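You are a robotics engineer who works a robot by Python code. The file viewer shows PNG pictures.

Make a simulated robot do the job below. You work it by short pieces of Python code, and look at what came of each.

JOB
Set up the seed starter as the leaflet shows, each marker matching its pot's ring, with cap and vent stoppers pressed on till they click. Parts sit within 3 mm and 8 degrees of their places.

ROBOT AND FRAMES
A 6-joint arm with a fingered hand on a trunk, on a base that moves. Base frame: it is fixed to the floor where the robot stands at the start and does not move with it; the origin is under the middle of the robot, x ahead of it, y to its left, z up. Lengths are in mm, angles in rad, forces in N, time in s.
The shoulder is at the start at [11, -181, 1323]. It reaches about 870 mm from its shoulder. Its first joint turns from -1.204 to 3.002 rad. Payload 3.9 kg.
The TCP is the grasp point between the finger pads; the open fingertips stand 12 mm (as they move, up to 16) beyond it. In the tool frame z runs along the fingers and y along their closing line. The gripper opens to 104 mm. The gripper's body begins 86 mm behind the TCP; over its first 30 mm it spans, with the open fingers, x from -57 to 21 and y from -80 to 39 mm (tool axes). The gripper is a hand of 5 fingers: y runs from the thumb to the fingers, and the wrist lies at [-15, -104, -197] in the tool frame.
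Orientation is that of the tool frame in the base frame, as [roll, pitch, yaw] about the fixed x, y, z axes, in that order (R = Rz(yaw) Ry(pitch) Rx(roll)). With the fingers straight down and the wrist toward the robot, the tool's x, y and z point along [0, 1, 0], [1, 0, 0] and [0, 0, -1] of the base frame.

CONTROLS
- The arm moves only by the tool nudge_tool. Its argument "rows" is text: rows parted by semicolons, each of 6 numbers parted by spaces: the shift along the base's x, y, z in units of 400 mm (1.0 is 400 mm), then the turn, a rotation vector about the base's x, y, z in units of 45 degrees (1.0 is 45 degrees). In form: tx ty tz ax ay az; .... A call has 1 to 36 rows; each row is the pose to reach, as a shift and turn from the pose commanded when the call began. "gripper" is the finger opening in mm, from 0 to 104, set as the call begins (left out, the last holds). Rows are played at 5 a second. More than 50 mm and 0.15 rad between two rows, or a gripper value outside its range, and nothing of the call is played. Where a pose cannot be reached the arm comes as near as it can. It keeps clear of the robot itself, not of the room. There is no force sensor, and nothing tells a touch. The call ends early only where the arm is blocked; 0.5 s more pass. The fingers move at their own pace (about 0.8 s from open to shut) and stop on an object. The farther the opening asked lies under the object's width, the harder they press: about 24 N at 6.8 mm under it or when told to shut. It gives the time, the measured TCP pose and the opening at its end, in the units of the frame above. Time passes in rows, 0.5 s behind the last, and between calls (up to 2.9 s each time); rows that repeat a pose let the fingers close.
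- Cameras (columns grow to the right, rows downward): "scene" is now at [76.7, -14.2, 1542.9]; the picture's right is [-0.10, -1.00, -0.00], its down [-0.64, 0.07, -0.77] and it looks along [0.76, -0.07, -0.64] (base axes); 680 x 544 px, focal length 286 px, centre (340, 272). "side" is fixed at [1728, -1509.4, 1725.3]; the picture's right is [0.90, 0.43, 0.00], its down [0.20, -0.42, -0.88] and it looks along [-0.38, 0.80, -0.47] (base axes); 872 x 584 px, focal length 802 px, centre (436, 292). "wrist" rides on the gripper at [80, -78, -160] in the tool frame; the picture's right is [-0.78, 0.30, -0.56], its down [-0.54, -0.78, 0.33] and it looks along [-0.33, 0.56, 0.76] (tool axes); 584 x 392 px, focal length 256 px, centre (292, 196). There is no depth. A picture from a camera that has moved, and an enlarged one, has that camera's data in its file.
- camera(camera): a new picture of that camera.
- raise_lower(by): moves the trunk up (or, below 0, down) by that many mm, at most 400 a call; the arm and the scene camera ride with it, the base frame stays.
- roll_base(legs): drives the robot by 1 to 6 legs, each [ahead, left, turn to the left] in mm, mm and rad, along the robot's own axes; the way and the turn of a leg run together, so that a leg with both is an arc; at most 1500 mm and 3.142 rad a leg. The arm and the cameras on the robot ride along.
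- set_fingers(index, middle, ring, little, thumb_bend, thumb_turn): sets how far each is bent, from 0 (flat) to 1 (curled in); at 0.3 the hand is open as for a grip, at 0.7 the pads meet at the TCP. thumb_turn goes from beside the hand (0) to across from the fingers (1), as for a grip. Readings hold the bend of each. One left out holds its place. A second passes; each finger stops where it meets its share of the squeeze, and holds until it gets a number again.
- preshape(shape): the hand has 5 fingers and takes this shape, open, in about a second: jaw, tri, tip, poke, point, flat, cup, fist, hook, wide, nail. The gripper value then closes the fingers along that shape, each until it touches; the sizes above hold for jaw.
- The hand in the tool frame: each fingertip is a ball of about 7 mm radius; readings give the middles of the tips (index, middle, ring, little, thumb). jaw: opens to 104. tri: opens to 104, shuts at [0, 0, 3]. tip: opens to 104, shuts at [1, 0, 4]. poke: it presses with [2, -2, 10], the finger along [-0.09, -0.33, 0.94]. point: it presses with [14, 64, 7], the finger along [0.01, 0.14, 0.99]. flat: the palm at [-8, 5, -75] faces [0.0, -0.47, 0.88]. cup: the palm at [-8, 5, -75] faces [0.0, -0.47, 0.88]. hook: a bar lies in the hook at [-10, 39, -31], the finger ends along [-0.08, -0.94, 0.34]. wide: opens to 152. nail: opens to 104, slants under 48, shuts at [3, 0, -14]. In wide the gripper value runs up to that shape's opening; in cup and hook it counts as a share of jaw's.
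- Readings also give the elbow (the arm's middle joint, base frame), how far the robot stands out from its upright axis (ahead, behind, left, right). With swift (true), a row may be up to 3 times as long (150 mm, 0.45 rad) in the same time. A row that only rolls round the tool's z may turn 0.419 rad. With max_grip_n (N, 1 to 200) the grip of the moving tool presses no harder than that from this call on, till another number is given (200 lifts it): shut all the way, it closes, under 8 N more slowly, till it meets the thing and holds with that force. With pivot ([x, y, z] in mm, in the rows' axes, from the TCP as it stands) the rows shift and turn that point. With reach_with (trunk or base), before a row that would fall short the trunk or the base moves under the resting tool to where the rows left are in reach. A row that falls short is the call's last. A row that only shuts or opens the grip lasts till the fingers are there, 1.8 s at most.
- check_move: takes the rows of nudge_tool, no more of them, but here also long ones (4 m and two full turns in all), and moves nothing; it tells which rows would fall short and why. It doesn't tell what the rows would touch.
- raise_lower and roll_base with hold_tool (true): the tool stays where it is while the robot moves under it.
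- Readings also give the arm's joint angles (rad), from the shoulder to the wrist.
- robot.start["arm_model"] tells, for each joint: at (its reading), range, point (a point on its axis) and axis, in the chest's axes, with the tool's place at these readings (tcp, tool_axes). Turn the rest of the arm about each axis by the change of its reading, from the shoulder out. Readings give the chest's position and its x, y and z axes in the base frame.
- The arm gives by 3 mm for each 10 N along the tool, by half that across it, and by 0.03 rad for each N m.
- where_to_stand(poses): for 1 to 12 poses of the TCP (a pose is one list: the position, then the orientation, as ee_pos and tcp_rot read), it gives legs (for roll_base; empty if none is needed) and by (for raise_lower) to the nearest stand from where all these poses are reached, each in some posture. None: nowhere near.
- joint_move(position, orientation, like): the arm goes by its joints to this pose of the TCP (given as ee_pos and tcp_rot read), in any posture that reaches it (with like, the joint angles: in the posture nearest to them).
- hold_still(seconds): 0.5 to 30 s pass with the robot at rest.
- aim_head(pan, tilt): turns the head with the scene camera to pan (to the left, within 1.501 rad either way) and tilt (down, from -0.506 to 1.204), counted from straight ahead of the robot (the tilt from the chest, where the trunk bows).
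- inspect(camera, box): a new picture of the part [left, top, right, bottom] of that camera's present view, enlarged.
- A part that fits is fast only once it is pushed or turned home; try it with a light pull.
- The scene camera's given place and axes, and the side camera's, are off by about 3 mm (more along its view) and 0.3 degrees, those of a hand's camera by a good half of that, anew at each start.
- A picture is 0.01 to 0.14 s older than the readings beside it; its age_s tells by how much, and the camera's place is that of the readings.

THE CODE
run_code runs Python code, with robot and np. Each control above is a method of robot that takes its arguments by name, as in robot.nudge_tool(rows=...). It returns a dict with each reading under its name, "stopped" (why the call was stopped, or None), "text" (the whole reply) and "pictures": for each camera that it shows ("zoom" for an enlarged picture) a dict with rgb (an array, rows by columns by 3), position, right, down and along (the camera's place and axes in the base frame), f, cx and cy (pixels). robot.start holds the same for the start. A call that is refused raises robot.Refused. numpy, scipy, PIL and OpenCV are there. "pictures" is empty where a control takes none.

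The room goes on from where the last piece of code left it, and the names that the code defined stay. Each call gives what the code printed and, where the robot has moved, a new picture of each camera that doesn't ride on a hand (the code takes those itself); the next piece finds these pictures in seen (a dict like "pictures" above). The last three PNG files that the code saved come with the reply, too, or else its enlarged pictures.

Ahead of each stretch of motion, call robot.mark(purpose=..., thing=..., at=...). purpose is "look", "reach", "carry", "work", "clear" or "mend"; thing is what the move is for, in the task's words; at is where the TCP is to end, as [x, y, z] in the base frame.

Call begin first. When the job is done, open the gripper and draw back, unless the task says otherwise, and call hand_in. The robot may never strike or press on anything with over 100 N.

Request:
begin()

```text
The code runs in /workdir/runs/start0.
t: 0.0
ee_pos: [441.4, -405.3, 1066.0]
tcp_rot: [-3.141, -0.001, 1.571]
grip_width: 103.7
shape: jaw
bend: [0.3, 0.3, 0.3, 0.3, 0.3, 0.97]
fingertips: [[6.5, 58.6, 2.5], [-10.6, 58.8, 3.9], [-27.7, 59.1, 0.1], [-43.1, 57.4, -19.4], [-0.1, -59.4, 1.7]]
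joint angles: [-0.061, 1.26, 0.0, 2.138, 0.922, -1.133, 0.6]
elbow: [35.4, -497.4, 1219.4]
trunk travel left (down, up): [-425.0, 32.0]
robot x, y, heading: [3.1, 0.5, 0.002]
stands out: [517.0, 284.0, 284.0, 578.0]
chest position: [-29.6, -4.9, 1322.1]
chest axes: [[1.0, 0.0, -0.0036], [0.0, 1.0, 0.0039], [0.0036, -0.0039, 1.0]]
head pan, tilt: [-0.098, 0.695]
at 0 s; pictures: scene, side
```

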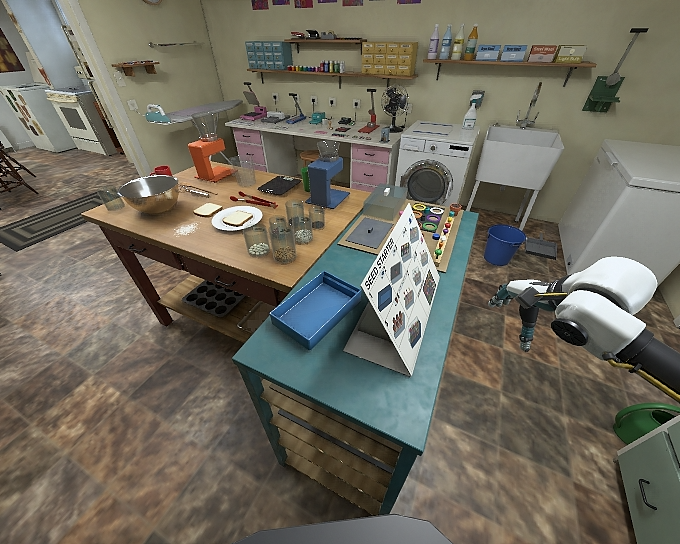

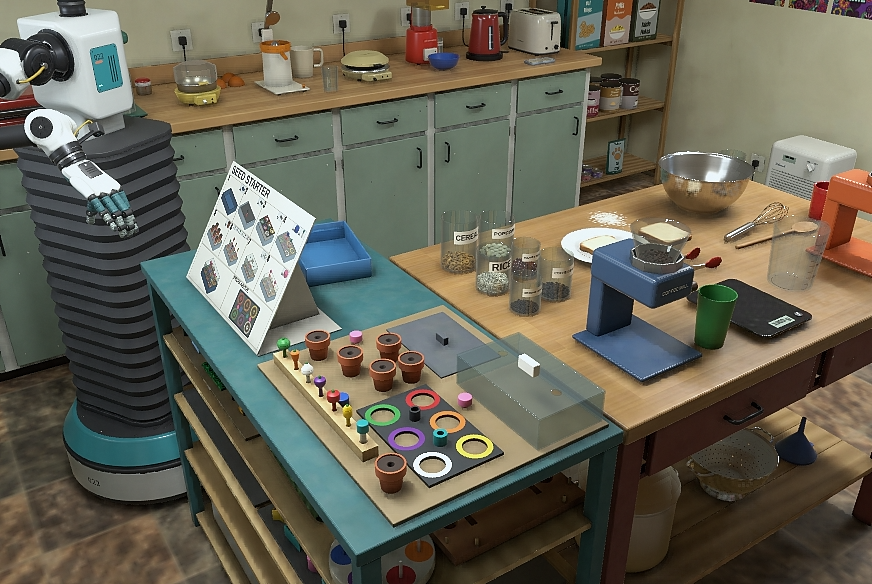

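```python
from PIL import Image
import json
print({k:v for k,v in robot.start.items() if k not in ('pictures','text')})
def save(p,name):
    Image.fromarray(np.array(p['rgb']).astype(np.uint8)).save(name)
r=robot.inspect(camera='side',box=[175,150,335,365]); z1=r['pictures']['zoom']; save(z1,'a.png'); print(z1['rgb'].shape,{k:v for k,v in z1.items() if k!='rgb'})
r=robot.inspect(camera='side',box=[250,300,620,530]); z2=r['pictures']['zoom']; save(z2,'b.png')
r=robot.inspect(camera='scene',box=[340,190,470,380]); z3=r['pictures']['zoom']; save(z3,'c.png')
```

```text
{'stopped': None, 't': 0.0, 'ee_pos': [441.4, -405.3, 1066.0], 'tcp_rot': [-3.141, -0.001, 1.571], 'grip_width': 103.7, 'shape': 'jaw', 'bend': [0.3, 0.3, 0.3, 0.3, 0.3, 0.97], 'fingertips': [[6.5, 58.6, 2.5], [-10.6, 58.8, 3.9], [-27.7, 59.1, 0.1], [-43.1, 57.4, -19.4], [-0.1, -59.4, 1.7]], 'joint angles': [-0.061, 1.26, 0.0, 2.138, 0.922, -1.133, 0.6], 'elbow': [35.4, -497.4, 1219.4], 'trunk travel left (down, up)': [-425.0, 32.0], 'robot x, y, heading': [3.1, 0.5, 0.002], 'stands out': [517.0, 284.0, 284.0, 578.0], 'chest position': [-29.6, -4.9, 1322.1], 'chest axes': [[1.0, 0.0, -0.0036], [0.0, 1.0, 0.0039], [0.0036, -0.0039, 1.0]], 'head pan, tilt': [-0.098, 0.695], 'arm_model': {'at': [-0.06109, 1.25943, 0.0, 2.1382, 0.92084, -1.13272, 0.59987], 'range': [[-1.15192, 2.96706], [-0.40143, 2.56563], [0.0, 0.0], [0.03491, 2.51327], [-2.86234, 2.86234], [-2.00713, 2.00713], [-3.00197, 3.00197]], 'point': [[39.8, -106.5, 1.5], [39.8, -176.2, 1.8], [38.0, -270.8, -28.2], [63.4, -491.6, -100.0], [161.6, -466.0, -97.9], [364.9, -411.3, -53.6], [398.2, -411.5, -97.4]], 'axis': [[0.0, -1.0, 0.0039], [-0.9981, 0.0002, 0.0609], [0.0, 0.0, 0.0], [0.0579, -0.3026, 0.9513], [0.8518, 0.512, 0.111], [0.4496, -0.8231,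 0.3469], [0.6049, -0.0052, -0.7963]], 'slides': [False, False, False, False, False, False, False], 'tcp': [470.1, -397.6, -250.5], 'tool_axes': [[-0.0001, 1.0, -0.0066], [1.0, 0.0001, 0.0039], [0.0039, -0.0066, -1.0]]}}
(584, 872, 3) {'position': array([ 1728. , -1509.4,  1725.3]), 'right': array([0.9011, 0.4337, 0.    ]), 'down': array([ 0.2024, -0.4205, -0.8844]), 'along': array([-0.3836,  0.7969, -0.4667]), 'f': 2179.2, 'cx': 927.6, 'cy': 385.7, 'age_s': 0.096}
at 0 s; pictures: a.png, b.png, c.png
```

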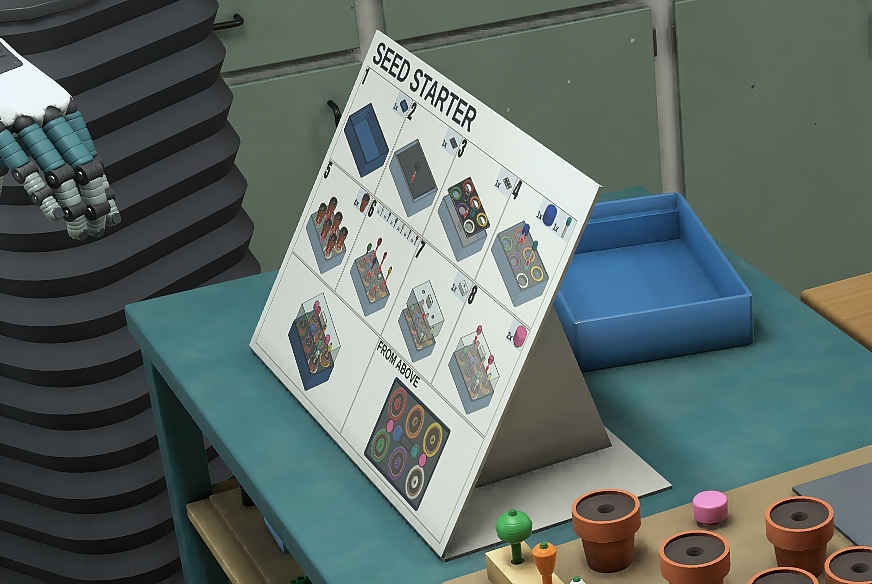

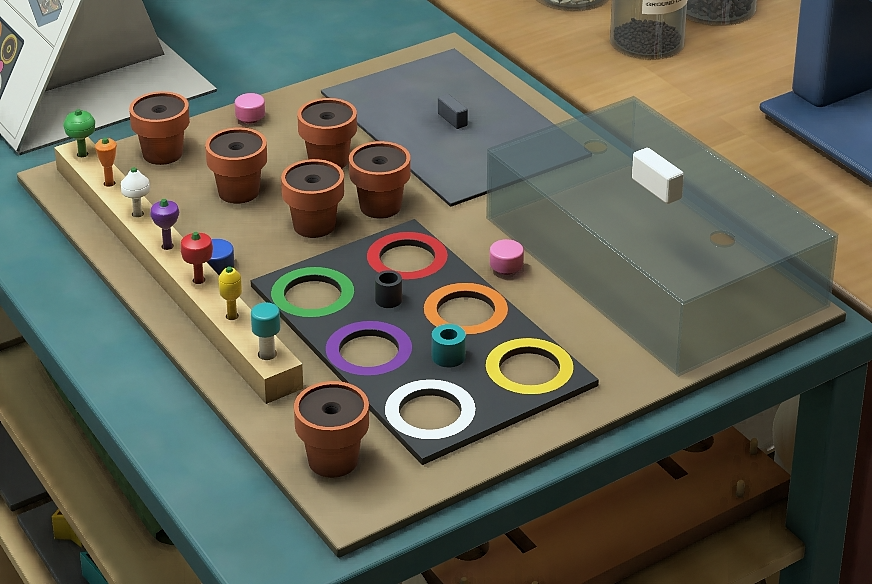

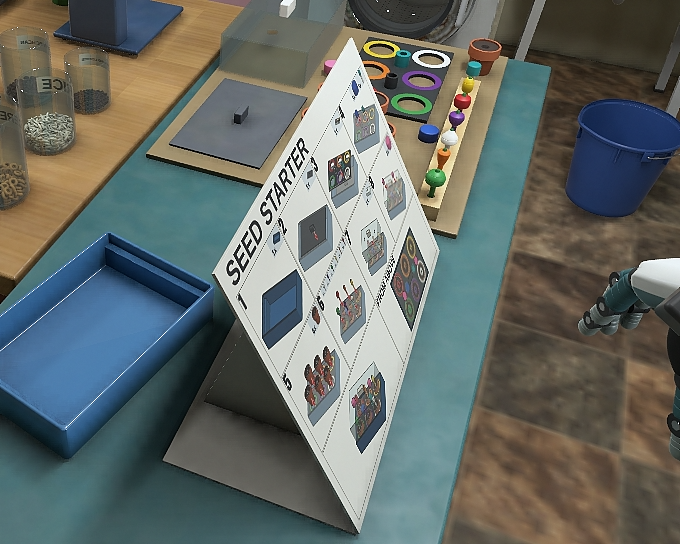

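```python
import cv2
def P(p,X):
    X=np.array(X,float); d=X-np.array(p['position'])
    z=d@np.array(p['along'])
    return np.stack([p['cx']+p['f']*(d@np.array(p['right']))/z, p['cy']+p['f']*(d@np.array(p['down']))/z],-1)
def ray(p,uv):
    d=np.array(p['along'])+np.array(p['right'])*(uv[0]-p['cx'])/p['f']+np.array(p['down'])*(uv[1]-p['cy'])/p['f']
    return np.array(p['position'],float),d/np.linalg.norm(d)
def onz(p,uv,z):
    o,d=ray(p,uv); return o+d*(z-o[2])/d[2]
def tri(*obs):
    A=np.zeros((3,3));b=np.zeros(3)
    for p,uv in obs:
        o,d=ray(p,uv); M=np.eye(3)-np.outer(d,d); A+=M; b+=M@o
    X=np.linalg.solve(A,b)
    return X,[np.round(P(p,X)-np.array(uv),1) for p,uv in obs]
np.set_printoptions(precision=1,suppress=True)
TL=tri((z1,(378,30)),(z3,(213,274)));TR=tri((z1,(601,186)),(z3,(352,37)));BL=tri((z1,(249,346)),(z3,(359,533)));BR=tri((z1,(443,559)),(z3,(439,251)))
print(TL,TR,BL,BR)
def rect(p,O,U,V,w,h):
    us,vs=np.meshgrid(np.arange(w)/w,np.arange(h)/h)
    X=O+us[...,None]*U+vs[...,None]*V
    uv=P(p,X).astype(np.float32)
    return cv2.remap(np.array(p['rgb']).astype(np.uint8),uv[...,0],uv[...,1],cv2.INTER_CUBIC)
zs=[]
for box in ([185,158,330,255],[180,215,325,312],[180,265,325,362]):
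    zs.append(robot.inspect(camera='side',box=box)['pictures']['zoom'])
O=TL[0];U=TR[0]-TL[0];V=BL[0]-TL[0]
print(np.linalg.norm(U),np.linalg.norm(V))
W=1500;H=int(W*np.linalg.norm(V)/np.linalg.norm(U))
ims=[rect(z,O,U,V,W,H) for z in zs]
out=np.zeros_like(ims[0])
for im in ims:
    m=(cv2.erode((im.sum(2)>0).astype(np.uint8),np.ones((15,15)))>0)
    out[m]=im[m]
Image.fromarray(out).save('a.png')
```

```text
(array([ 525.8, -100. , 1123.1]), [array([-1.9,  1.2]), array([-1.7, -1.6])]) (array([ 891.9, -312.4, 1124.8]), [array([-1.8,  1.5]), array([-1., -1.])]) (array([ 450.2, -231.5,  863.9]), [array([-2.6,  0.7]), array([-2.1, -1.4])]) (array([ 815.9, -441.8,  863.7]), [array([-3.3,  1.4]), array([-1.7, -1.1])])
423.238384775419 300.35620376155094
at 0 s; pictures: a.png
```

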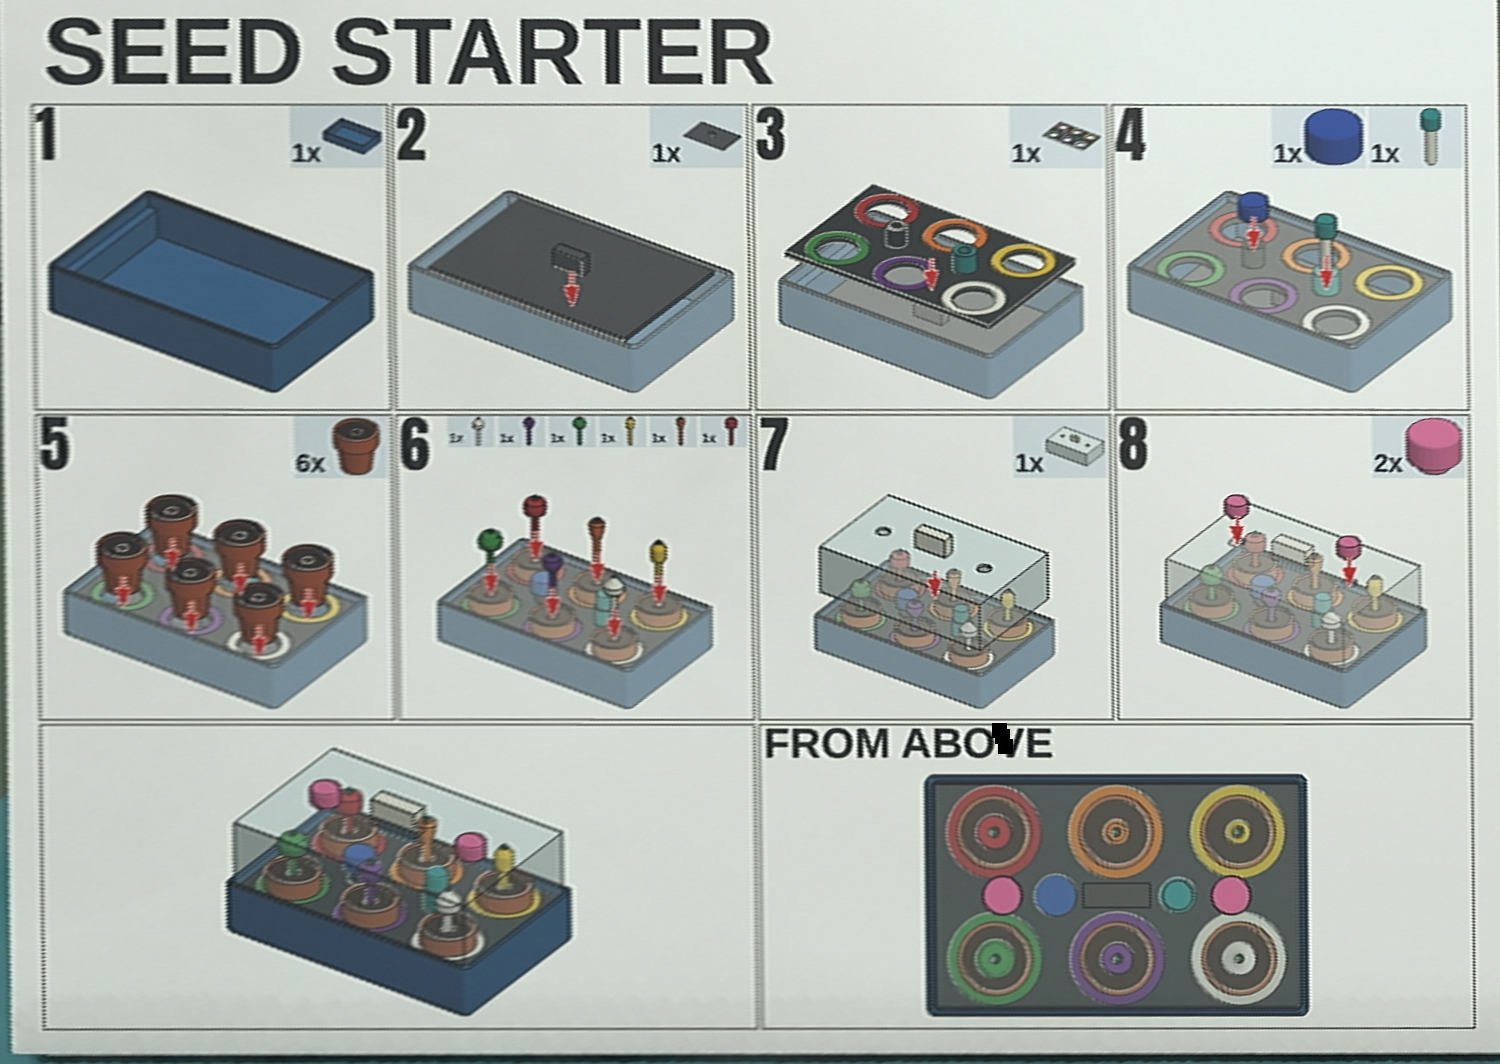

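```python
S0=robot.start['pictures']; print(S0.keys())
def zoom(cam,box,name=None):
    z=robot.inspect(camera=cam,box=[int(b) for b in box])['pictures']['zoom']
    if name: save(z,name)
    return z
def topdown(p,z,c,ang,w,h,s):
    # view from above on plane z; centre c, u axis at angle ang; s px/mm
    u=np.array([np.cos(ang),np.sin(ang),0]);v=np.array([np.sin(ang),-np.cos(ang),0])
    O=np.array([c[0],c[1],z])-u*w/2-v*h/2
    return rect(p,O,u*w,v*h,int(w*s),int(h*s))
za=zoom('side',[270,205,400,292],'a.png')
zb=zoom('scene',[258,262,372,353],'b.png')
zc=zoom('scene',[330,170,480,290],'c.png')
```

```text
dict_keys(['scene', 'wrist', 'side'])
at 0 s; pictures: a.png, b.png, c.png
```

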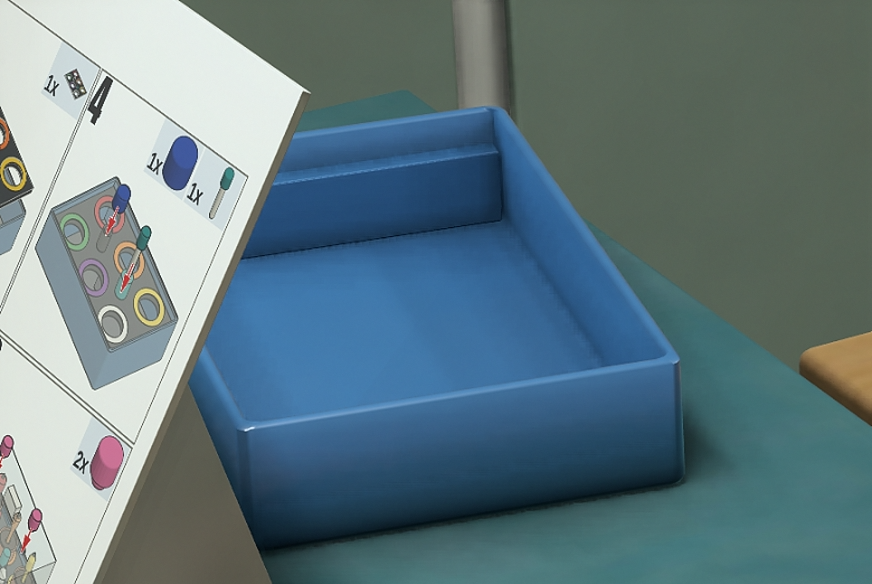

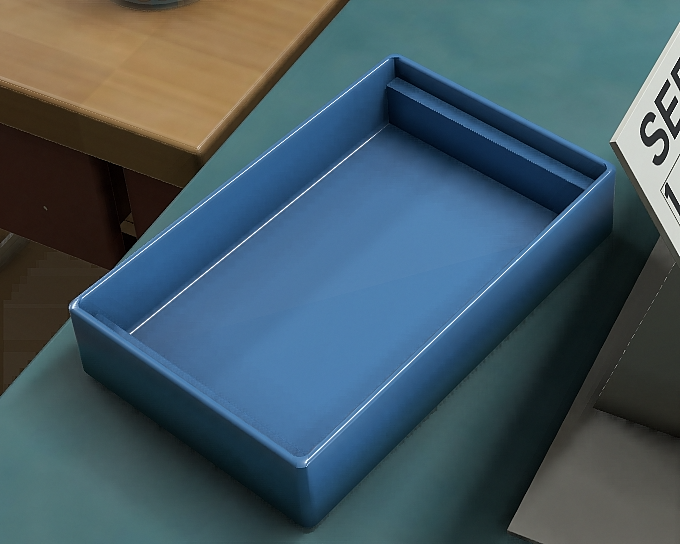

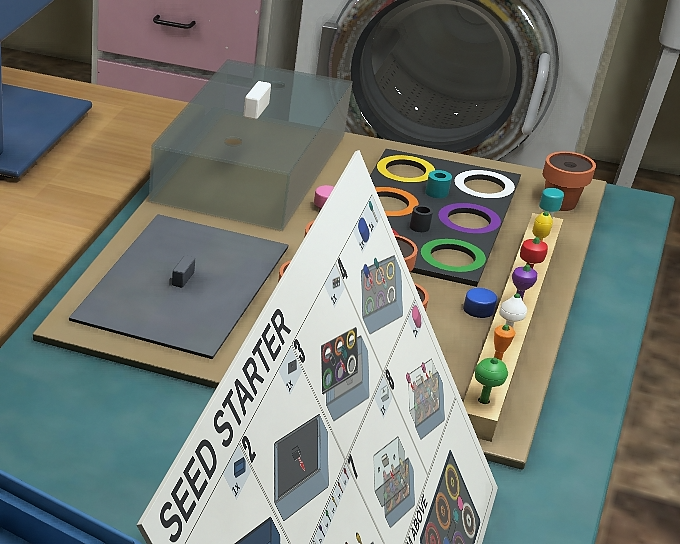

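```python
print('tray far-left',tri((za,(679,358)),(zb,(394,56))))
print('tray far-right',tri((za,(245,430)),(zb,(613,167))))
print('tray near-left',tri((za,(497,107)),(zb,(70,306))))
print('tray bottom far-right', tri((za,(684,483)),(zb,(394,56)))[0])
for n,a,b in [('mat',(453,204),(288,244)),('matknob',(452,106),(184,263)),('mat2',(321,91),(212,357)),('mat3',(456,50),(69,320)),('domeknob',(657,161),(258,88)),('yellow',(529,365),(406,168)),('white',(430,408),(484,184)),('green',(312,291),(453,254)),('purple',(368,347),(469,217)),('teal',(448,331),(440,176)),('blk',(388,277),(421,210)),('pot',(331,403),(570,163)),('float',(265,311),(552,193)),('gm',(79,124),(490,372)),('bluecap',(221,246),(481,296)),('card',(18,172),(526,461)),('card2',(338,549),(607,181)),('card3',(456,33),(34,336)),('domeA',(487,149),(288,176)),('domeB',(635,96),(152,149)),('domeC',(836,234),(226,60)),('domeD',(683,301),(351,81))]:
    print(n,*tri((z2,a),(zc,b)))
sc=S0['scene'];sd=S0['side']
print('table',tri((sc,(232,358)),(sd,(350,221))),tri((sc,(423,451)),(sd,(141,263))),tri((sc,(479,213)),(sd,(355,556))))
im=topdown(sd,860,(900,-200),-0.524,1600,1100,0.8);Image.fromarray(im).save('a.png')
im=topdown(sc,0,(700,-500),0,3000,3000,0.35);Image.fromarray(im).save('b.png')
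im=topdown(sd,0,(700,-500),0,3000,3000,0.35);Image.fromarray(im).save('c.png')
```

```text
tray far-left (array([842.9, -29.2, 907. ]), [array([-6. ,  5.5]), array([-3.2, -3.5])])
tray far-right (array([ 736.4, -142.1,  906.9]), [array([-4.7,  3.1]), array([-2.5, -2.3])])
tray near-left (array([664.9, 140.4, 907. ]), [array([-3.5,  3.2]), array([-2.4, -2.6])])
tray bottom far-right [861.4 -39.  877.1]
mat [1187.9 -363.7  872.3] [array([-1.8,  1.5]), array([-1.3, -1.3])]
matknob [1133.8 -248.4  888.8] [array([-0.2,  0.1]), array([-0.1, -0.1])]
mat2 [1004.9 -250.5  870.9] [array([-1.4,  1.1]), array([-1.2, -1.2])]
mat3 [1080.3 -130.2  869.3] [array([-2. ,  1.9]), array([-1.7, -2. ])]
domeknob [1357.3 -363.2  961. ] [array([-0.4,  0.3]), array([-0.2, -0.2])]
yellow [1325.3 -528.2  876.4] [array([-1.7,  1.3]), array([-0.9, -0.9])]
white [1282.2 -599.9  876. ] [array([-2.2,  1.5]), array([-1.3, -1. ])]
green [1145.  -518.5  876.3] [array([-1.8,  1.1]), array([-1.2, -0.9])]
purple [1213.7 -559.3  876.5] [array([-1.5,  1. ]), array([-0.9, -0.7])]
teal [1268.  -542.4  896.3] [array([-2.6,  1.9]), array([-1.6, -1.4])]
blk [1200.3 -500.9  895.2] [array([-1.3,  0.9]), array([-0.8, -0.7])]
pot [1243.1 -667.6  916.9] [array([-2.7,  1.7]), array([-1.6, -1.1])]
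float [1162.6 -613.2  928.3] [array([-1.8,  1.1]), array([-1.1, -0.8])]
gm [ 893.9 -453.6  919.5] [array([-1.8,  0.9]), array([-1.6, -1. ])]
bluecap [1059.3 -511.5  884.7] [array([-4.9,  2.9]), array([-3.7, -2.7])]
card [ 840.  -473.6  869.2] [array([-3.4,  1.4]), array([-3.2, -1.9])]
card2 [1285.7 -739.3  870. ] [array([-2.8,  1.6]), array([-1.5, -1. ])]
card3 [1063.6  -95.7  865.7] [array([-2.3,  2.3]), array([-2.1, -2.5])]
domeA [1217.2 -363.8  932.3] [array([-1.8,  1.6]), array([-1.2, -1.4])]
domeB [1292.9 -239.   931.8] [array([-2.8,  3.1]), array([-2. , -2.6])]
domeC [1495.1 -359.5  934.3] [array([-0.4,  0.4]), array([-0.2, -0.3])]
domeD [1421.7 -485.8  935.3] [array([-0.7,  0.7]), array([-0.4, -0.4])]
table (array([588.5, 264.6, 833.1]), [array([-4.5, -4.9]), array([-5.1,  4.6])]) (array([ 282.9, -207.5,  856.7]), [array([-1.3, -0.9]), array([-1.3,  0.2])]) (array([1262.3, -809. ,  861.1]), [array([-0.1, -0.1]), array([-0.5,  0.3])])
at 0 s; pictures: a.png, b.png, c.png
```

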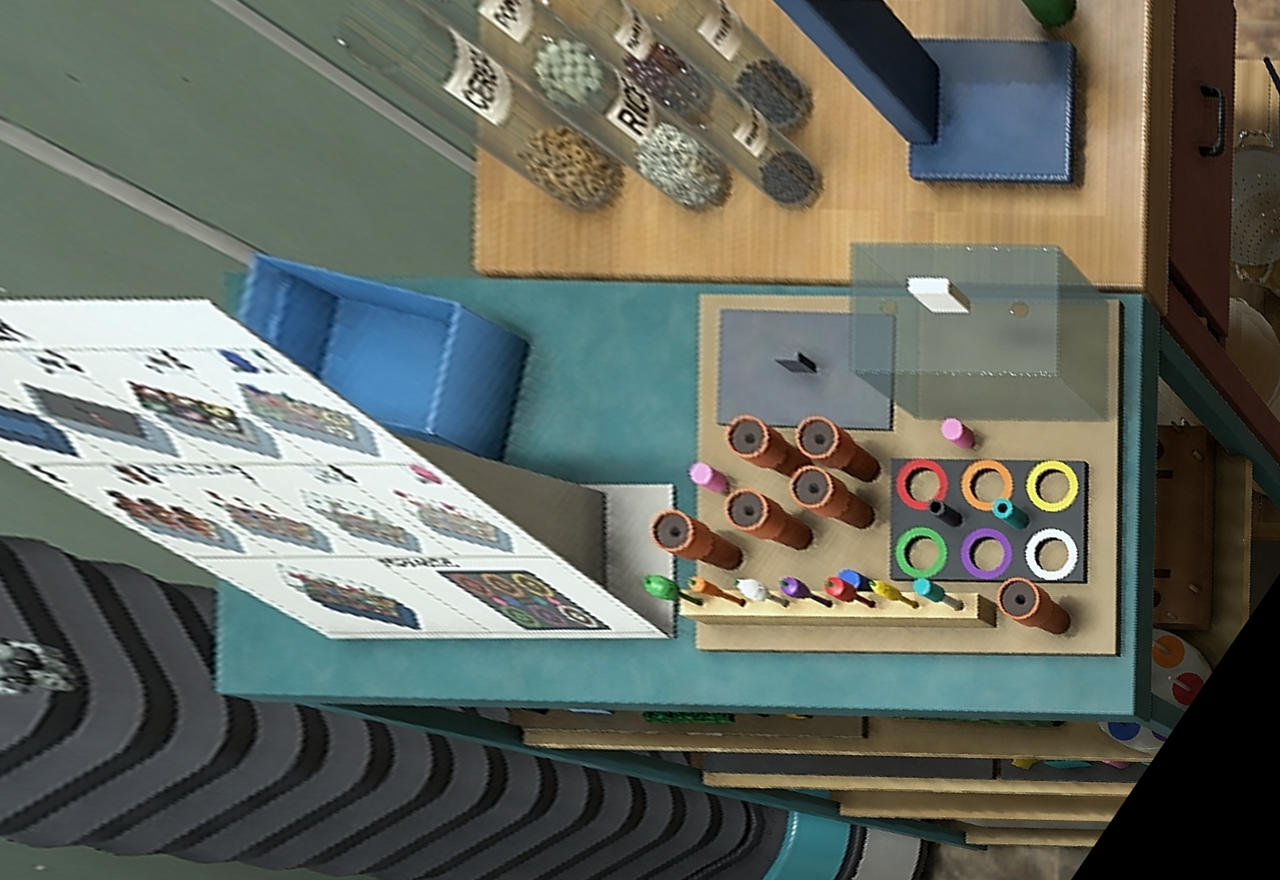

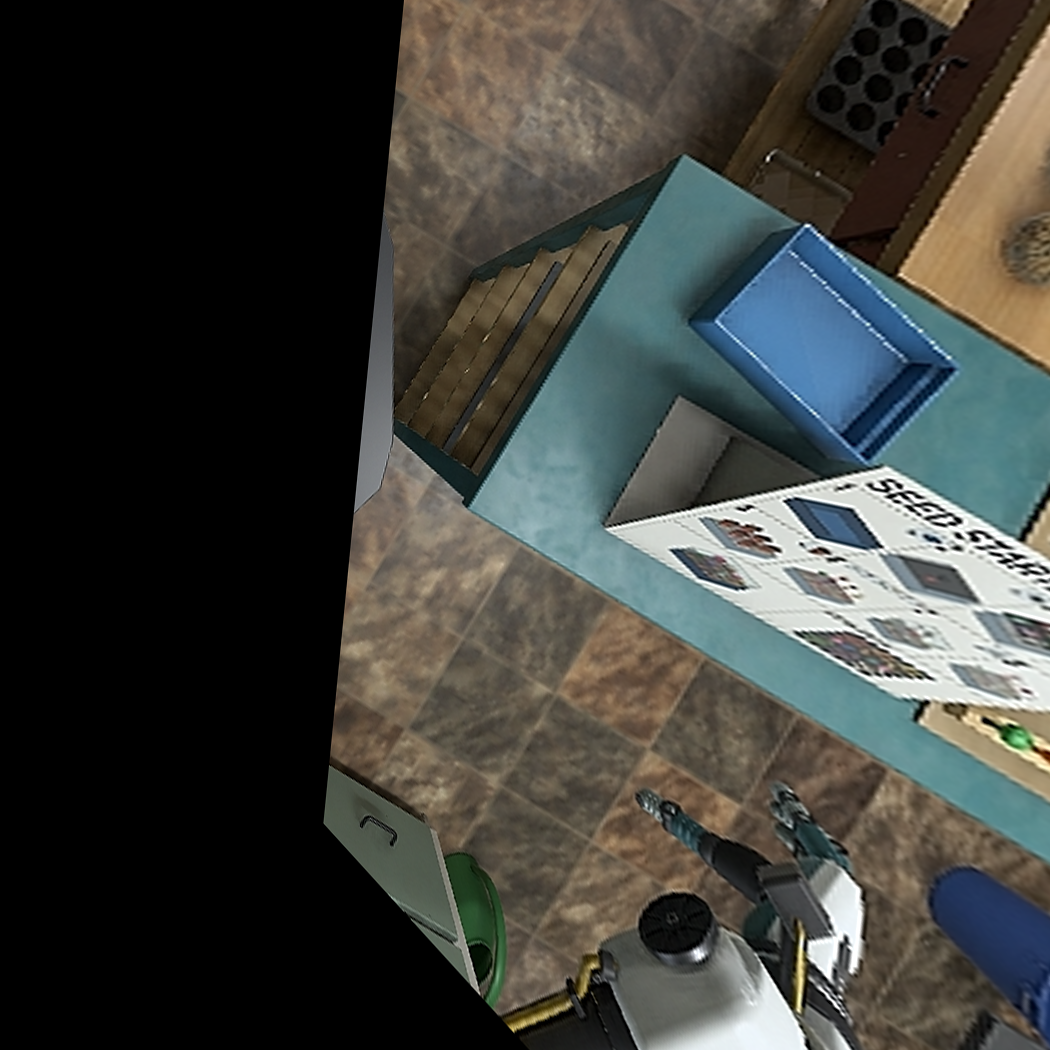

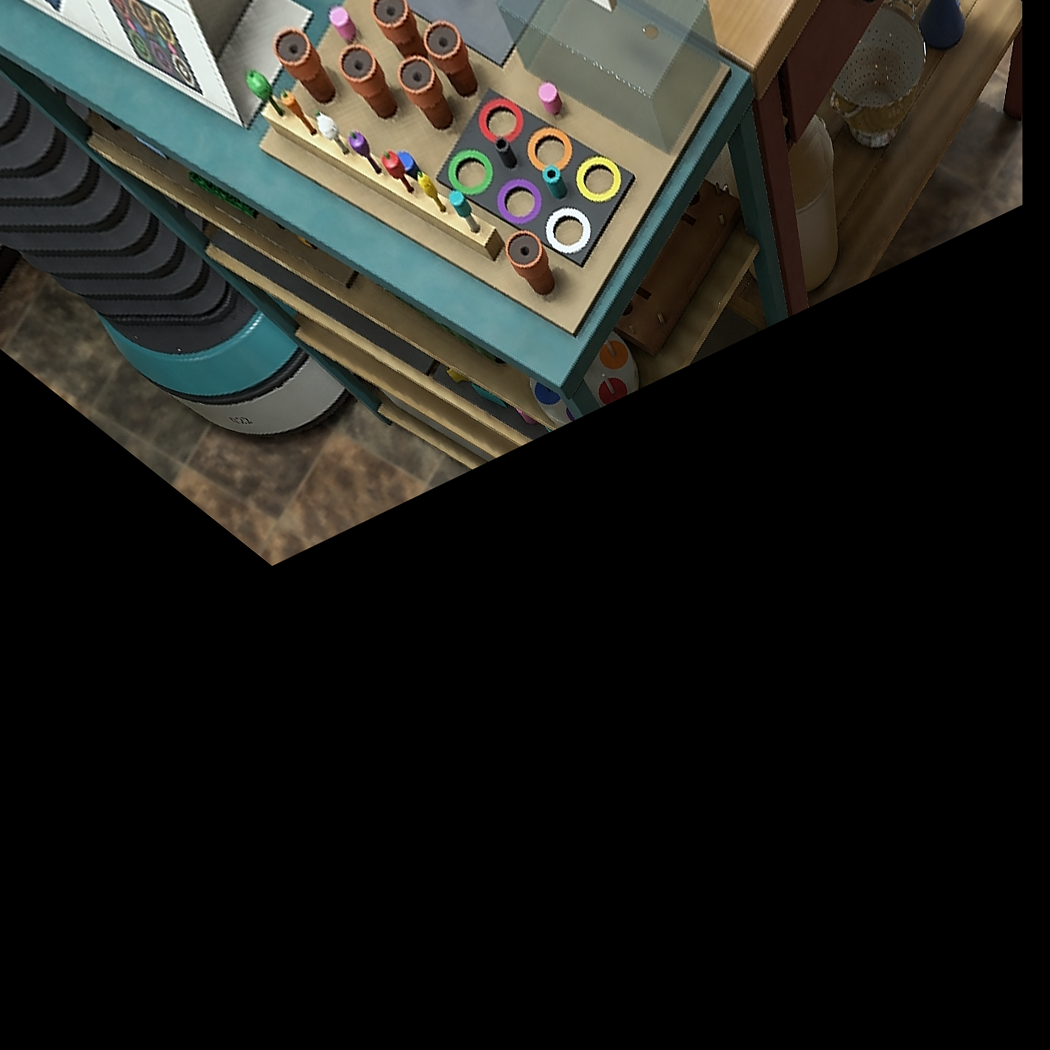

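```python
zoom('side',[0,0,220,260],'a.png'); zoom('scene',[470,230,680,420],'b.png'); save(S0['wrist'],'c.png')
from scipy.spatial.transform import Rotation as Rot
AM=robot.start['arm_model']
AT=np.array(AM['at']);PT=np.array(AM['point']);AX=np.array(AM['axis']);RG=np.array(AM['range'])
TCP0=np.array(AM['tcp']);TA=np.array(AM['tool_axes']).T
def rod(a,t):
    a=a/np.linalg.norm(a);K=np.array([[0,-a[2],a[1]],[a[2],0,-a[0]],[-a[1],a[0],0]]);return np.eye(3)+np.sin(t)*K+(1-np.cos(t))*K@K
def fk(q):
    R=np.eye(3);t=np.zeros(3);pts=[]
    for i in range(7):
        pts.append(R@PT[i]+t)
        if i==2: continue
        Ri=rod(AX[i],q[i]-AT[i]); ti=PT[i]-Ri@PT[i]
        t=R@ti+t;R=R@Ri
    return R@TCP0+t,R@TA,np.array(pts)
np.set_printoptions(precision=3,suppress=True)
print(fk(AT)); print(fk(np.zeros(7)))
print(S0['wrist']['position'],S0['wrist']['right'],S0['wrist']['down'],S0['wrist']['along'])
```

```text
(array([ 470.1, -397.6, -250.5]), array([[-0.   ,  1.   ,  0.004],
       [ 1.   ,  0.   , -0.007],
       [-0.007,  0.004, -1.   ]]), array([[  39.8, -106.5,    1.5],
       [  39.8, -176.2,    1.8],
       [  38. , -270.8,  -28.2],
       [  63.4, -491.6, -100. ],
       [ 161.6, -466. ,  -97.9],
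       [ 364.9, -411.3,  -53.6],
       [ 398.2, -411.5,  -97.4]]))
(array([   4.529, -226.224, -852.36 ]), array([[ 0.   ,  0.799, -0.602],
       [ 1.   , -0.002, -0.003],
       [-0.004, -0.602, -0.799]]), array([[  39.8  , -106.5  ,    1.5  ],
       [  39.798, -176.2  ,    1.8  ],
       [  39.862, -176.574,  -97.459],
       [  69.667, -177.468, -329.113],
       [  39.727, -177.786, -426.101],
       [  39.745, -240.332, -631.949],
       [  39.815, -240.487, -686.97 ]]))
[ 362.8 -326.6 1226. ] [ 0.297 -0.777  0.555] [-0.776 -0.535 -0.333] [ 0.556 -0.333 -0.762]
at 0 s; pictures: a.png, b.png, c.png
```

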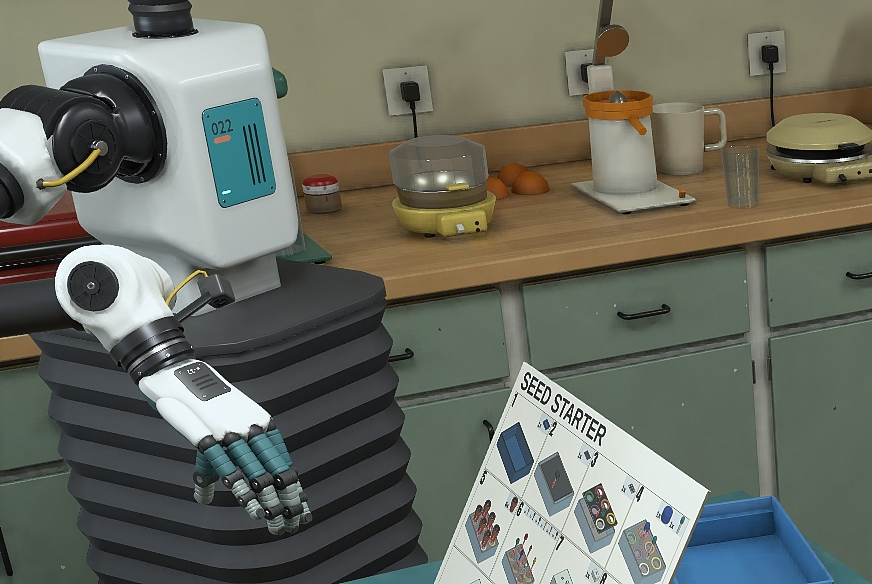

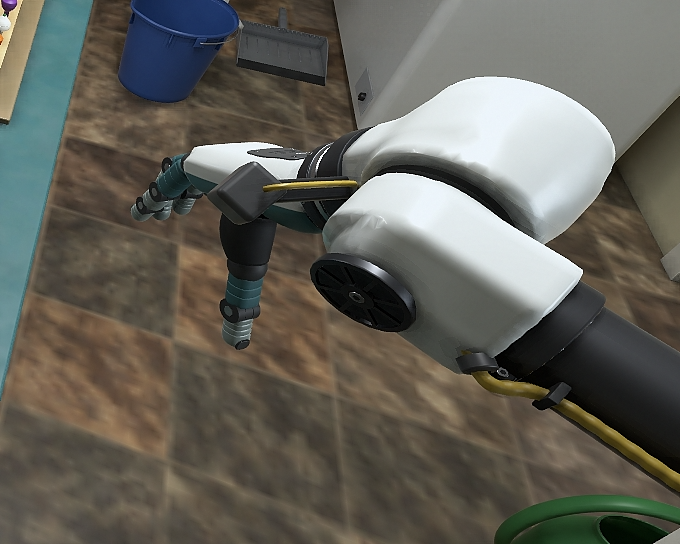

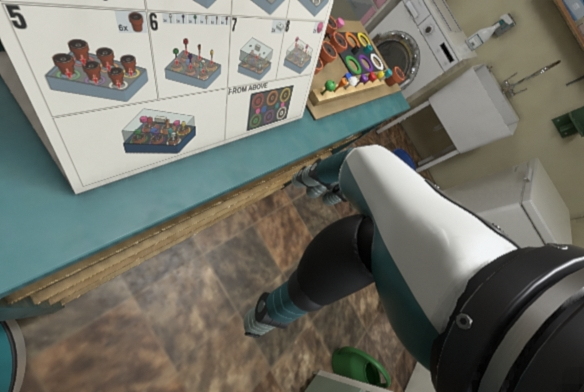

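```python
from scipy.optimize import least_squares
TH=np.arctan2(-602,979); A0=np.array([283.,-207.,0])
RT=rod(np.array([0,0,1.]),TH)
def T2B(p): return RT@np.array(p,float)+A0
def B2T(p): return RT.T@(np.array(p,float)-A0)
for n,p in [('TL',TL[0]),('TR',TR[0]),('BL',BL[0]),('BR',BR[0]),('tr1',(843,-29,907)),('tr2',(736,-142,907)),('tr3',(665,140,907)),('matk',(1134,-248,889)),('domek',(1357,-363,961)),('teal',(1268,-542,896)),('pot',(1243,-668,917)),('gm',(894,-454,920)),('float',(1163,-613,928))]: print(n,B2T(p).round())
AXn=np.array([a/np.linalg.norm(a) if np.linalg.norm(a)>0 else a for a in AX])
KK=[np.array([[0,-a[2],a[1]],[a[2],0,-a[0]],[-a[1],a[0],0]]) for a in AXn]; K2=[k@k for k in KK]
I3=np.eye(3)
def fkj(q):
    R=I3;t=np.zeros(3);pts=np.zeros((7,3));axs=np.zeros((7,3))
    for i in range(7):
        pts[i]=R@PT[i]+t;axs[i]=R@AXn[i]
        if i==2: continue
        d=q[i]-AT[i];Ri=I3+np.sin(d)*KK[i]+(1-np.cos(d))*K2[i]
        t=R@(PT[i]-Ri@PT[i])+t;R=R@Ri
    return R@TCP0+t,R@TA,pts,axs
IDX=[0,1,3,4,5,6]
def logR(R):
    w=np.array([R[2,1]-R[1,2],R[0,2]-R[2,0],R[1,0]-R[0,1]])/2;s=np.linalg.norm(w);c=(np.trace(R)-1)/2
    return w*(np.arctan2(s,c)/s) if s>1e-9 else w
def ik(p,R,q0,it=40):
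    q=np.array(q0,float)
    for k in range(it):
        t,Rt,pts,axs=fkj(q)
        e=np.r_[p-t,200*logR(R@Rt.T)]
        n=np.linalg.norm(e)
        if n<0.3: return q,True
        J=np.vstack([np.cross(axs[IDX],t-pts[IDX]).T,200*axs[IDX].T])
        dq=np.linalg.solve(J.T@J+(4+0.02*n*n)*np.eye(6),J.T@e)
        m=np.abs(dq).max()
        if m>0.5:dq*=0.5/m
        q[IDX]+=dq;q=np.clip(q,RG[:,0],RG[:,1])
    return q,False
def Rtool(yaw,tilt=0,side=0):
    # yaw: direction of tool y (thumb->fingers) ; tilt>0 : wrist goes up (rotation about tool x)
    y=np.array([np.cos(yaw),np.sin(yaw),0]);z=np.array([0,0,-1.]);x=np.cross(y,z)
    return np.stack([x,y,z],1)@rod(np.array([1.,0,0]),tilt)@rod(np.array([0,1.,0]),side)
def spheres(q):
    t,R,pts,axs=fkj(q)
    S=[]
    W=pts[5];fa=axs[4];F0=pts[4];Wf=F0+fa*((W-F0)@fa);E=F0-(Wf-F0)/np.linalg.norm(Wf-F0)*97
    for s in np.linspace(0,1,7):S.append([*(pts[1]*(1-s)+pts[3]*s),58])
    for s in np.linspace(0,1,10):S.append([*(E*(1-s)+Wf*s),55 if s<0.3 else (37 if s<0.75 else 45)])
    d=(W-Wf)/np.linalg.norm(W-Wf)
    S.append([*(Wf-d*15),45]);S.append([*W,48]);S.append([*(W+d*12),45])
    for l,r in [((-15,-72,-155),40),((-15,-45,-120),40),((-17,-10,-85),42),((-17,25,-55),40),((80,-78,-160),28),((45,-78,-160),20),((0,-50,-55),22)]:
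        S.append([*(t+R@np.array(l)),r])
    return np.array(S)
def leafdist(Xt):
    # distance to the leaflet board (table frame)
    a=np.array([72.,860]);b=np.array([226.,1126]);d=b-a
    s=np.clip(((Xt[:,1:3]-a)@d)/(d@d),0,1);d2=np.linalg.norm(Xt[:,1:3]-(a+s[:,None]*d),axis=1)
    du=np.maximum(0,np.maximum(150-Xt[:,0],Xt[:,0]-578));return np.hypot(d2,du)
def chest(ub,vb,h,z):
    Rc=rod(np.array([0,0,1.]),h);return np.array([ub,vb,z])+Rc@np.array([-32.7,-5,0]),Rc
rng=np.random.default_rng(0)
SEEDS=[AT,np.array([1.0,1.0,0,0.8,0.5,-1.0,0]),np.array([1.0,1.0,0,0.8,-2,1.0,0]),np.array([0,1.2,0,0.8,1.5,-0.5,0]),np.array([0,1.2,0,0.8,-1.5,0.5,2])]
def best(st,p,R,seeds=SEEDS):
    c,Rc=chest(*st);out=None
    for s in seeds:
        q,ok=ik(Rc.T@(p-c),Rc.T@R,s)
        if ok:
            S=spheres(q);X=S[:,:3]@Rc.T+c;cl=(leafdist(X)-S[:,3]).min()
            if out is None or cl>out[0]:out=(cl,q)
    return out
import time;t0=time.time()
for ub in (250,400,550,700):
  for h in (90,120,150,180):
    st=(ub,-315,np.radians(h),1354)
    row=[]
    for yaw in (78,108,138,168,198):
        o=best(st,np.array([247,395,885.]),Rtool(np.radians(yaw)))
        row.append('  --' if o is None else '%4d'%o[0])
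    print(ub,h,row)
print(time.time()-t0)
```

```text
TL [ 151.  218. 1123.]
TR [ 574.  229. 1125.]
BL [155.  67. 864.]
BR [577.  79. 864.]
tr1 [384. 445. 907.]
tr2 [352. 293. 907.]
tr3 [144. 496. 907.]
matk [746. 411. 889.]
domek [997. 430. 961.]
teal [1015.  231.  896.]
pot [1059.  110.  917.]
gm [650. 110. 920.]
float [962. 115. 928.]
250 90 ['  --', '  --', '  --', '  --', '  --']
250 120 [' -32', ' -31', ' -29', '  --', '  --']
250 150 [' -15', ' -32', ' -24', ' -11', '  --']
250 180 ['  --', '  --', '  --', '  --', '  --']
400 90 ['  --', '  --', '  --', '  --', '  --']
400 120 ['  --', '  --', '  --', '  --', '  --']
400 150 [' -35', ' -35', ' -26', ' -28', '  --']
400 180 ['  --', '  --', '  --', '  --', '  43']
550 90 ['  --', '  --', '  --', '  --', '  --']
550 120 ['  --', '  --', '  --', '  --', '  --']
550 150 ['  --', ' -33', ' -26', '  --', '  --']
550 180 [' -10', '  12', ' -26', '   6', '  --']
700 90 ['  --', '  --', '  --', '  --', '  --']
700 120 ['  --', '  --', '  --', '  --', '  --']
700 150 ['  --', '  --', '  --', '  --', '  --']
700 180 ['  --', '  --', '  --', '  --', '  --']
3.796401262283325
at 0 s; pictures: none, as the robot has not moved
```

```python
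np.set_printoptions(precision=1,suppress=True)
for n,uv,z in [('can',(615,430),0),('can',(615,420),120),('cab floor',(633,530),0),('cabtop',(615,455),0),('cabtop',(680,420),850),('bucket',(497,265),0),('freezer',(570,275),0),('freezer2',(668,318),0),('leg',(383,512),0),('leg2',(283,465),0)]:
    p=onz(sc,uv,z);print(n,p,B2T(p))
for n,uv,z in [('counter',(0,385),0),('counter',(400,290),0),('counter top',(300,104),900),('counter top',(600,60),900)]:
    p=onz(sd,uv,z);print(n,p,B2T(p))
zoom('scene',[520,380,680,544],'a.png')
def tv(p,z,c,w,h,s): return topdown(p,z,T2B([c[0],c[1],0]),TH,w,h,s)
im=tv(sc,0,(500,-300),3000,3000,0.33);Image.fromarray(im).save('b.png')
```

```text
can [  532.9 -1445.5     0. ] [ 861.6 -924.1    0. ]
can [  538.7 -1371.1   120. ] [ 827.6 -857.7  120. ]
cab floor [  176.6 -1205.     -0. ] [ 432.2 -905.8   -0. ]
cabtop [  430.2 -1353.6    -0. ] [ 726.  -899.6   -0. ]
cabtop [ 286.9 -824.5  850. ] [ 326.7 -524.   850. ]
bucket [ 1861.2 -1538.9     0. ] [2042.  -307.8    0. ]
freezer [ 1674.8 -2067.3     0. ] [2160.1 -855.6    0. ]
freezer2 [ 1175.  -2420.2     0. ] [ 1919.1 -1418.1     0. ]
leg [ 330.6 -214.6    0. ] [44.6 18.4  0. ]
leg2 [543.4 211.9   0. ] [  2.4 493.3   0. ]
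counter [-847.8   43.9    0. ] [-1094.7  -378.6     0. ]
counter [ 151.1 1382.2    0. ] [-944.8 1284.6    0. ]
counter top [-128.9 1105.   900. ] [-1038.1   901.8   900. ]
counter top [ 718.9 2430.7  900. ] [-1010.3  2475.2   900. ]
at 0 s; pictures: a.png, b.png
```

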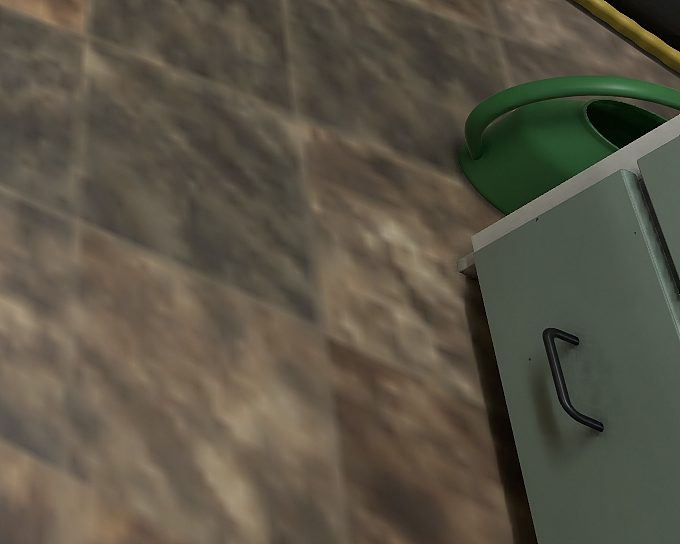

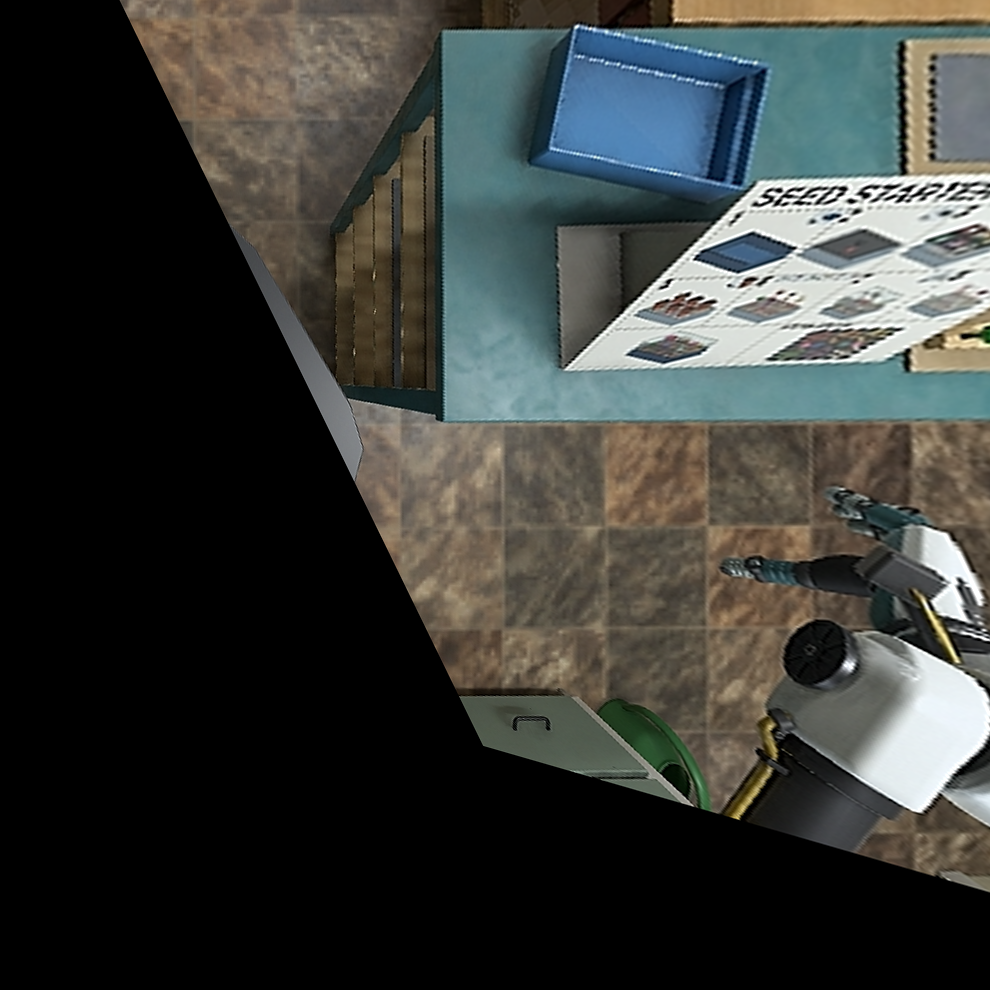

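```python
def follow(st,p,R,q0=AT):
    c,Rc=chest(*st)
    q,ok=ik(Rc.T@(p-c),Rc.T@R,q0,80)
    if not ok: return None
    S=spheres(q);X=S[:,:3]@Rc.T+c;d=leafdist(X)-S[:,3]
    return d.min(),q,int(d.argmin())
a=np.radians(-12);e1=np.array([np.cos(a),np.sin(a),0]);e2=np.array([-np.sin(a),np.cos(a),0]);C=np.array([247,395,0.])
for vb in (50,150,250,350,450):
  for h in (0,20,40,60):
    st=(-320,vb,np.radians(h),1322)
    row=[]
    for (i,j,z,yaw) in [(0,0,885,78),(0,0,885,-102),(0,0,915,-12),(80,-42,905,0),(80,42,905,0),(-80,42,905,0),(80,-42,905,30),(80,42,905,30),(0,0,975,78)]:
        o=follow(st,C+e1*i+e2*j+[0,0,z],Rtool(np.radians(yaw)))
        row.append('   --    ' if o is None else '%4d(%.1f)'%(o[0],o[1][3]))
    print(vb,h,' '.join(row))
```

```text
50 0    --        --        --        --        --        --        --        --        --    
50 20    --        --        --        --        --        --        --        --        --    
50 40    8(0.7)    --      114(0.3)   45(0.6)    --        --       -1(0.8)    --       18(1.0)
50 60    3(1.3)    --      114(1.0)   39(1.1)   47(0.5)  172(1.0)    0(1.3)   30(0.8)  -14(1.5)
150 0    --        --        --        --        --        --        --        --        --    
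150 20   23(0.7)    --        --       45(0.6)    --        --       -2(0.8)    --       23(1.0)
150 40   27(1.2)    --      123(1.1)   44(1.1)   78(0.6)    --       -1(1.3)   59(0.8)   15(1.4)
150 60   -6(1.6)    --      121(1.4)   37(1.5)   60(1.1)  172(1.5)   -9(1.6)   28(1.3)  -26(1.8)
250 0    --        --        --        --        --        --        --        --        --    
250 20   27(1.1)    --        --       43(1.0)  114(0.5)    --       -2(1.2)   75(0.7)   23(1.3)
250 40   27(1.5)    --      122(1.5)   44(1.4)  112(1.1)  170(1.5)   -1(1.5)   75(1.2)    9(1.7)
250 60  -28(1.8)    --      106(1.8)   11(1.8)   50(1.5)  171(1.8)  -27(1.8)    7(1.6)   11(2.0)
350 0   27(0.9)    --        --       42(0.9)    --        --       -1(0.9)    --       22(1.1)
350 20   27(1.3)    --      120(1.4)   42(1.3)  124(1.0)    --       -2(1.4)   74(1.1)   23(1.5)
350 40   22(1.7)    --      122(1.7)   44(1.6)  125(1.4)  170(1.8)   -1(1.7)   75(1.5)   -3(1.9)
350 60    --        --       54(2.0)    --        8(1.7)  166(2.1)    --      -28(1.8)    --    
450 0   27(1.0)    --        --       42(1.1)  123(0.8)    --       -1(1.0)   74(0.8)   22(1.2)
450 20   27(1.5)  181(0.7)  120(1.6)   42(1.5)  123(1.3)  169(1.8)   -2(1.5)   74(1.3)   23(1.6)
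450 40    2(1.8)    --      123(1.9)   45(1.8)  116(1.6)  170(2.0)   -1(1.7)   67(1.6)   26(1.9)
450 60    --        --        --        --        --       64(2.3)    --        --        --
at 0 s; pictures: none, as the robot has not moved
```

```python
np.set_printoptions(precision=2,suppress=True,linewidth=150)
def allsol(st,p,R,n=25):
    c,Rc=chest(*st);sols=[]
    for k in range(n):
        s=AT if k==0 else rng.uniform(RG[:,0],RG[:,1])
        q,ok=ik(Rc.T@(p-c),Rc.T@R,s,60)
        if ok and all(np.abs(q-o[1]).max()>0.1 for o in sols):
            S=spheres(q);X=S[:,:3]@Rc.T+c;d=leafdist(X)-S[:,3];sols.append((d.min(),q,int(d.argmin()),fkj(q)[2][3]@Rc.T+c))
    return sols
for st in [(-320,200,np.radians(40),1322),(-320,350,np.radians(20),1322)]:
  print(st)
  for (i,j,z,yaw) in [(0,0,885,78),(0,0,885,-102),(0,0,915,-12),(80,-42,905,-20),(80,42,905,-20),(-80,42,905,-20),(-80,42,905,0)]:
    print((i,j,z,yaw))
    for o in allsol(st,C+e1*i+e2*j+[0,0,z],Rtool(np.radians(yaw))): print('    %4d'%o[0],o[1],o[2],o[3].round())
```

```text
(-320, 200, np.float64(0.6981317007977318), 1322)
(0, 0, 885, 78)
      27 [ 0.47  0.13  0.    1.4   0.52 -1.36 -0.67] 19 [ -36.  146. 1045.]
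     -32 [ 0.49  0.34  0.    1.12 -2.35  1.2   2.25] 12 [   6.   92. 1063.]
(0, 0, 885, -102)
(0, 0, 915, -12)
     122 [ 0.48 -0.21  0.    1.28 -0.71 -1.39  0.96] 19 [-106.  232. 1051.]
      48 [ 0.47  0.04  0.    1.52  2.69  1.56 -2.34] 14 [ -55.  168. 1042.]
(80, -42, 905, -20)
      80 [ 0.57 -0.03  0.    1.13 -0.58 -1.38  1.08] 19 [ -48.  202. 1061.]
      -8 [ 0.55  0.21  0.    1.33  2.81  1.51 -2.22] 12 [  -3.  136. 1064.]
(80, 42, 905, -20)
      98 [ 0.84 -0.11  0.    0.63 -0.68 -1.23  1.27] 9 [ -17.  262. 1126.]
      30 [ 0.81  0.07  0.    0.92  2.65  1.37 -2.13] 9 [  16.  213. 1117.]
(-80, 42, 905, -20)
(-80, 42, 905, 0)
     171 [ 0.39 -0.39  0.    1.32 -0.83 -1.28  0.82] 19 [-168.  256. 1053.]
(-320, 350, np.float64(0.3490658503988659), 1322)
(0, 0, 885, 78)
      27 [ 0.52  0.03  0.    1.35  0.57 -1.5  -0.95] 19 [ -68.  237. 1052.]
      -5 [ 0.55  0.23  0.    1.06 -2.35  1.34  1.96] 14 [ -44.  175. 1064.]
(0, 0, 885, -102)
(0, 0, 915, -12)
     120 [ 0.39 -0.33  0.    1.42 -0.68 -1.28  0.62] 19 [-149.  331. 1045.]
(80, -42, 905, -20)
      79 [ 0.54 -0.14  0.    1.18 -0.56 -1.25  0.79] 19 [ -83.  290. 1058.]
(80, 42, 905, -20)
     161 [ 0.72 -0.24  0.    0.83 -0.69 -1.16  0.97] 19 [ -57.  335. 1102.]
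      82 [ 0.7  -0.05  0.    1.09  2.68  1.3  -2.41] 12 [ -35.  276. 1090.]
(-80, 42, 905, -20)
     143 [ 0.24 -0.35  0.    1.74  2.4   1.44 -2.56] 17 [-193.  324. 1029.]
(-80, 42, 905, 0)
     106 [ 0.21 -0.24  0.    1.79  2.71  1.37 -2.87] 17 [-187.  287. 1015.]
at 0 s; pictures: none, as the robot has not moved
```

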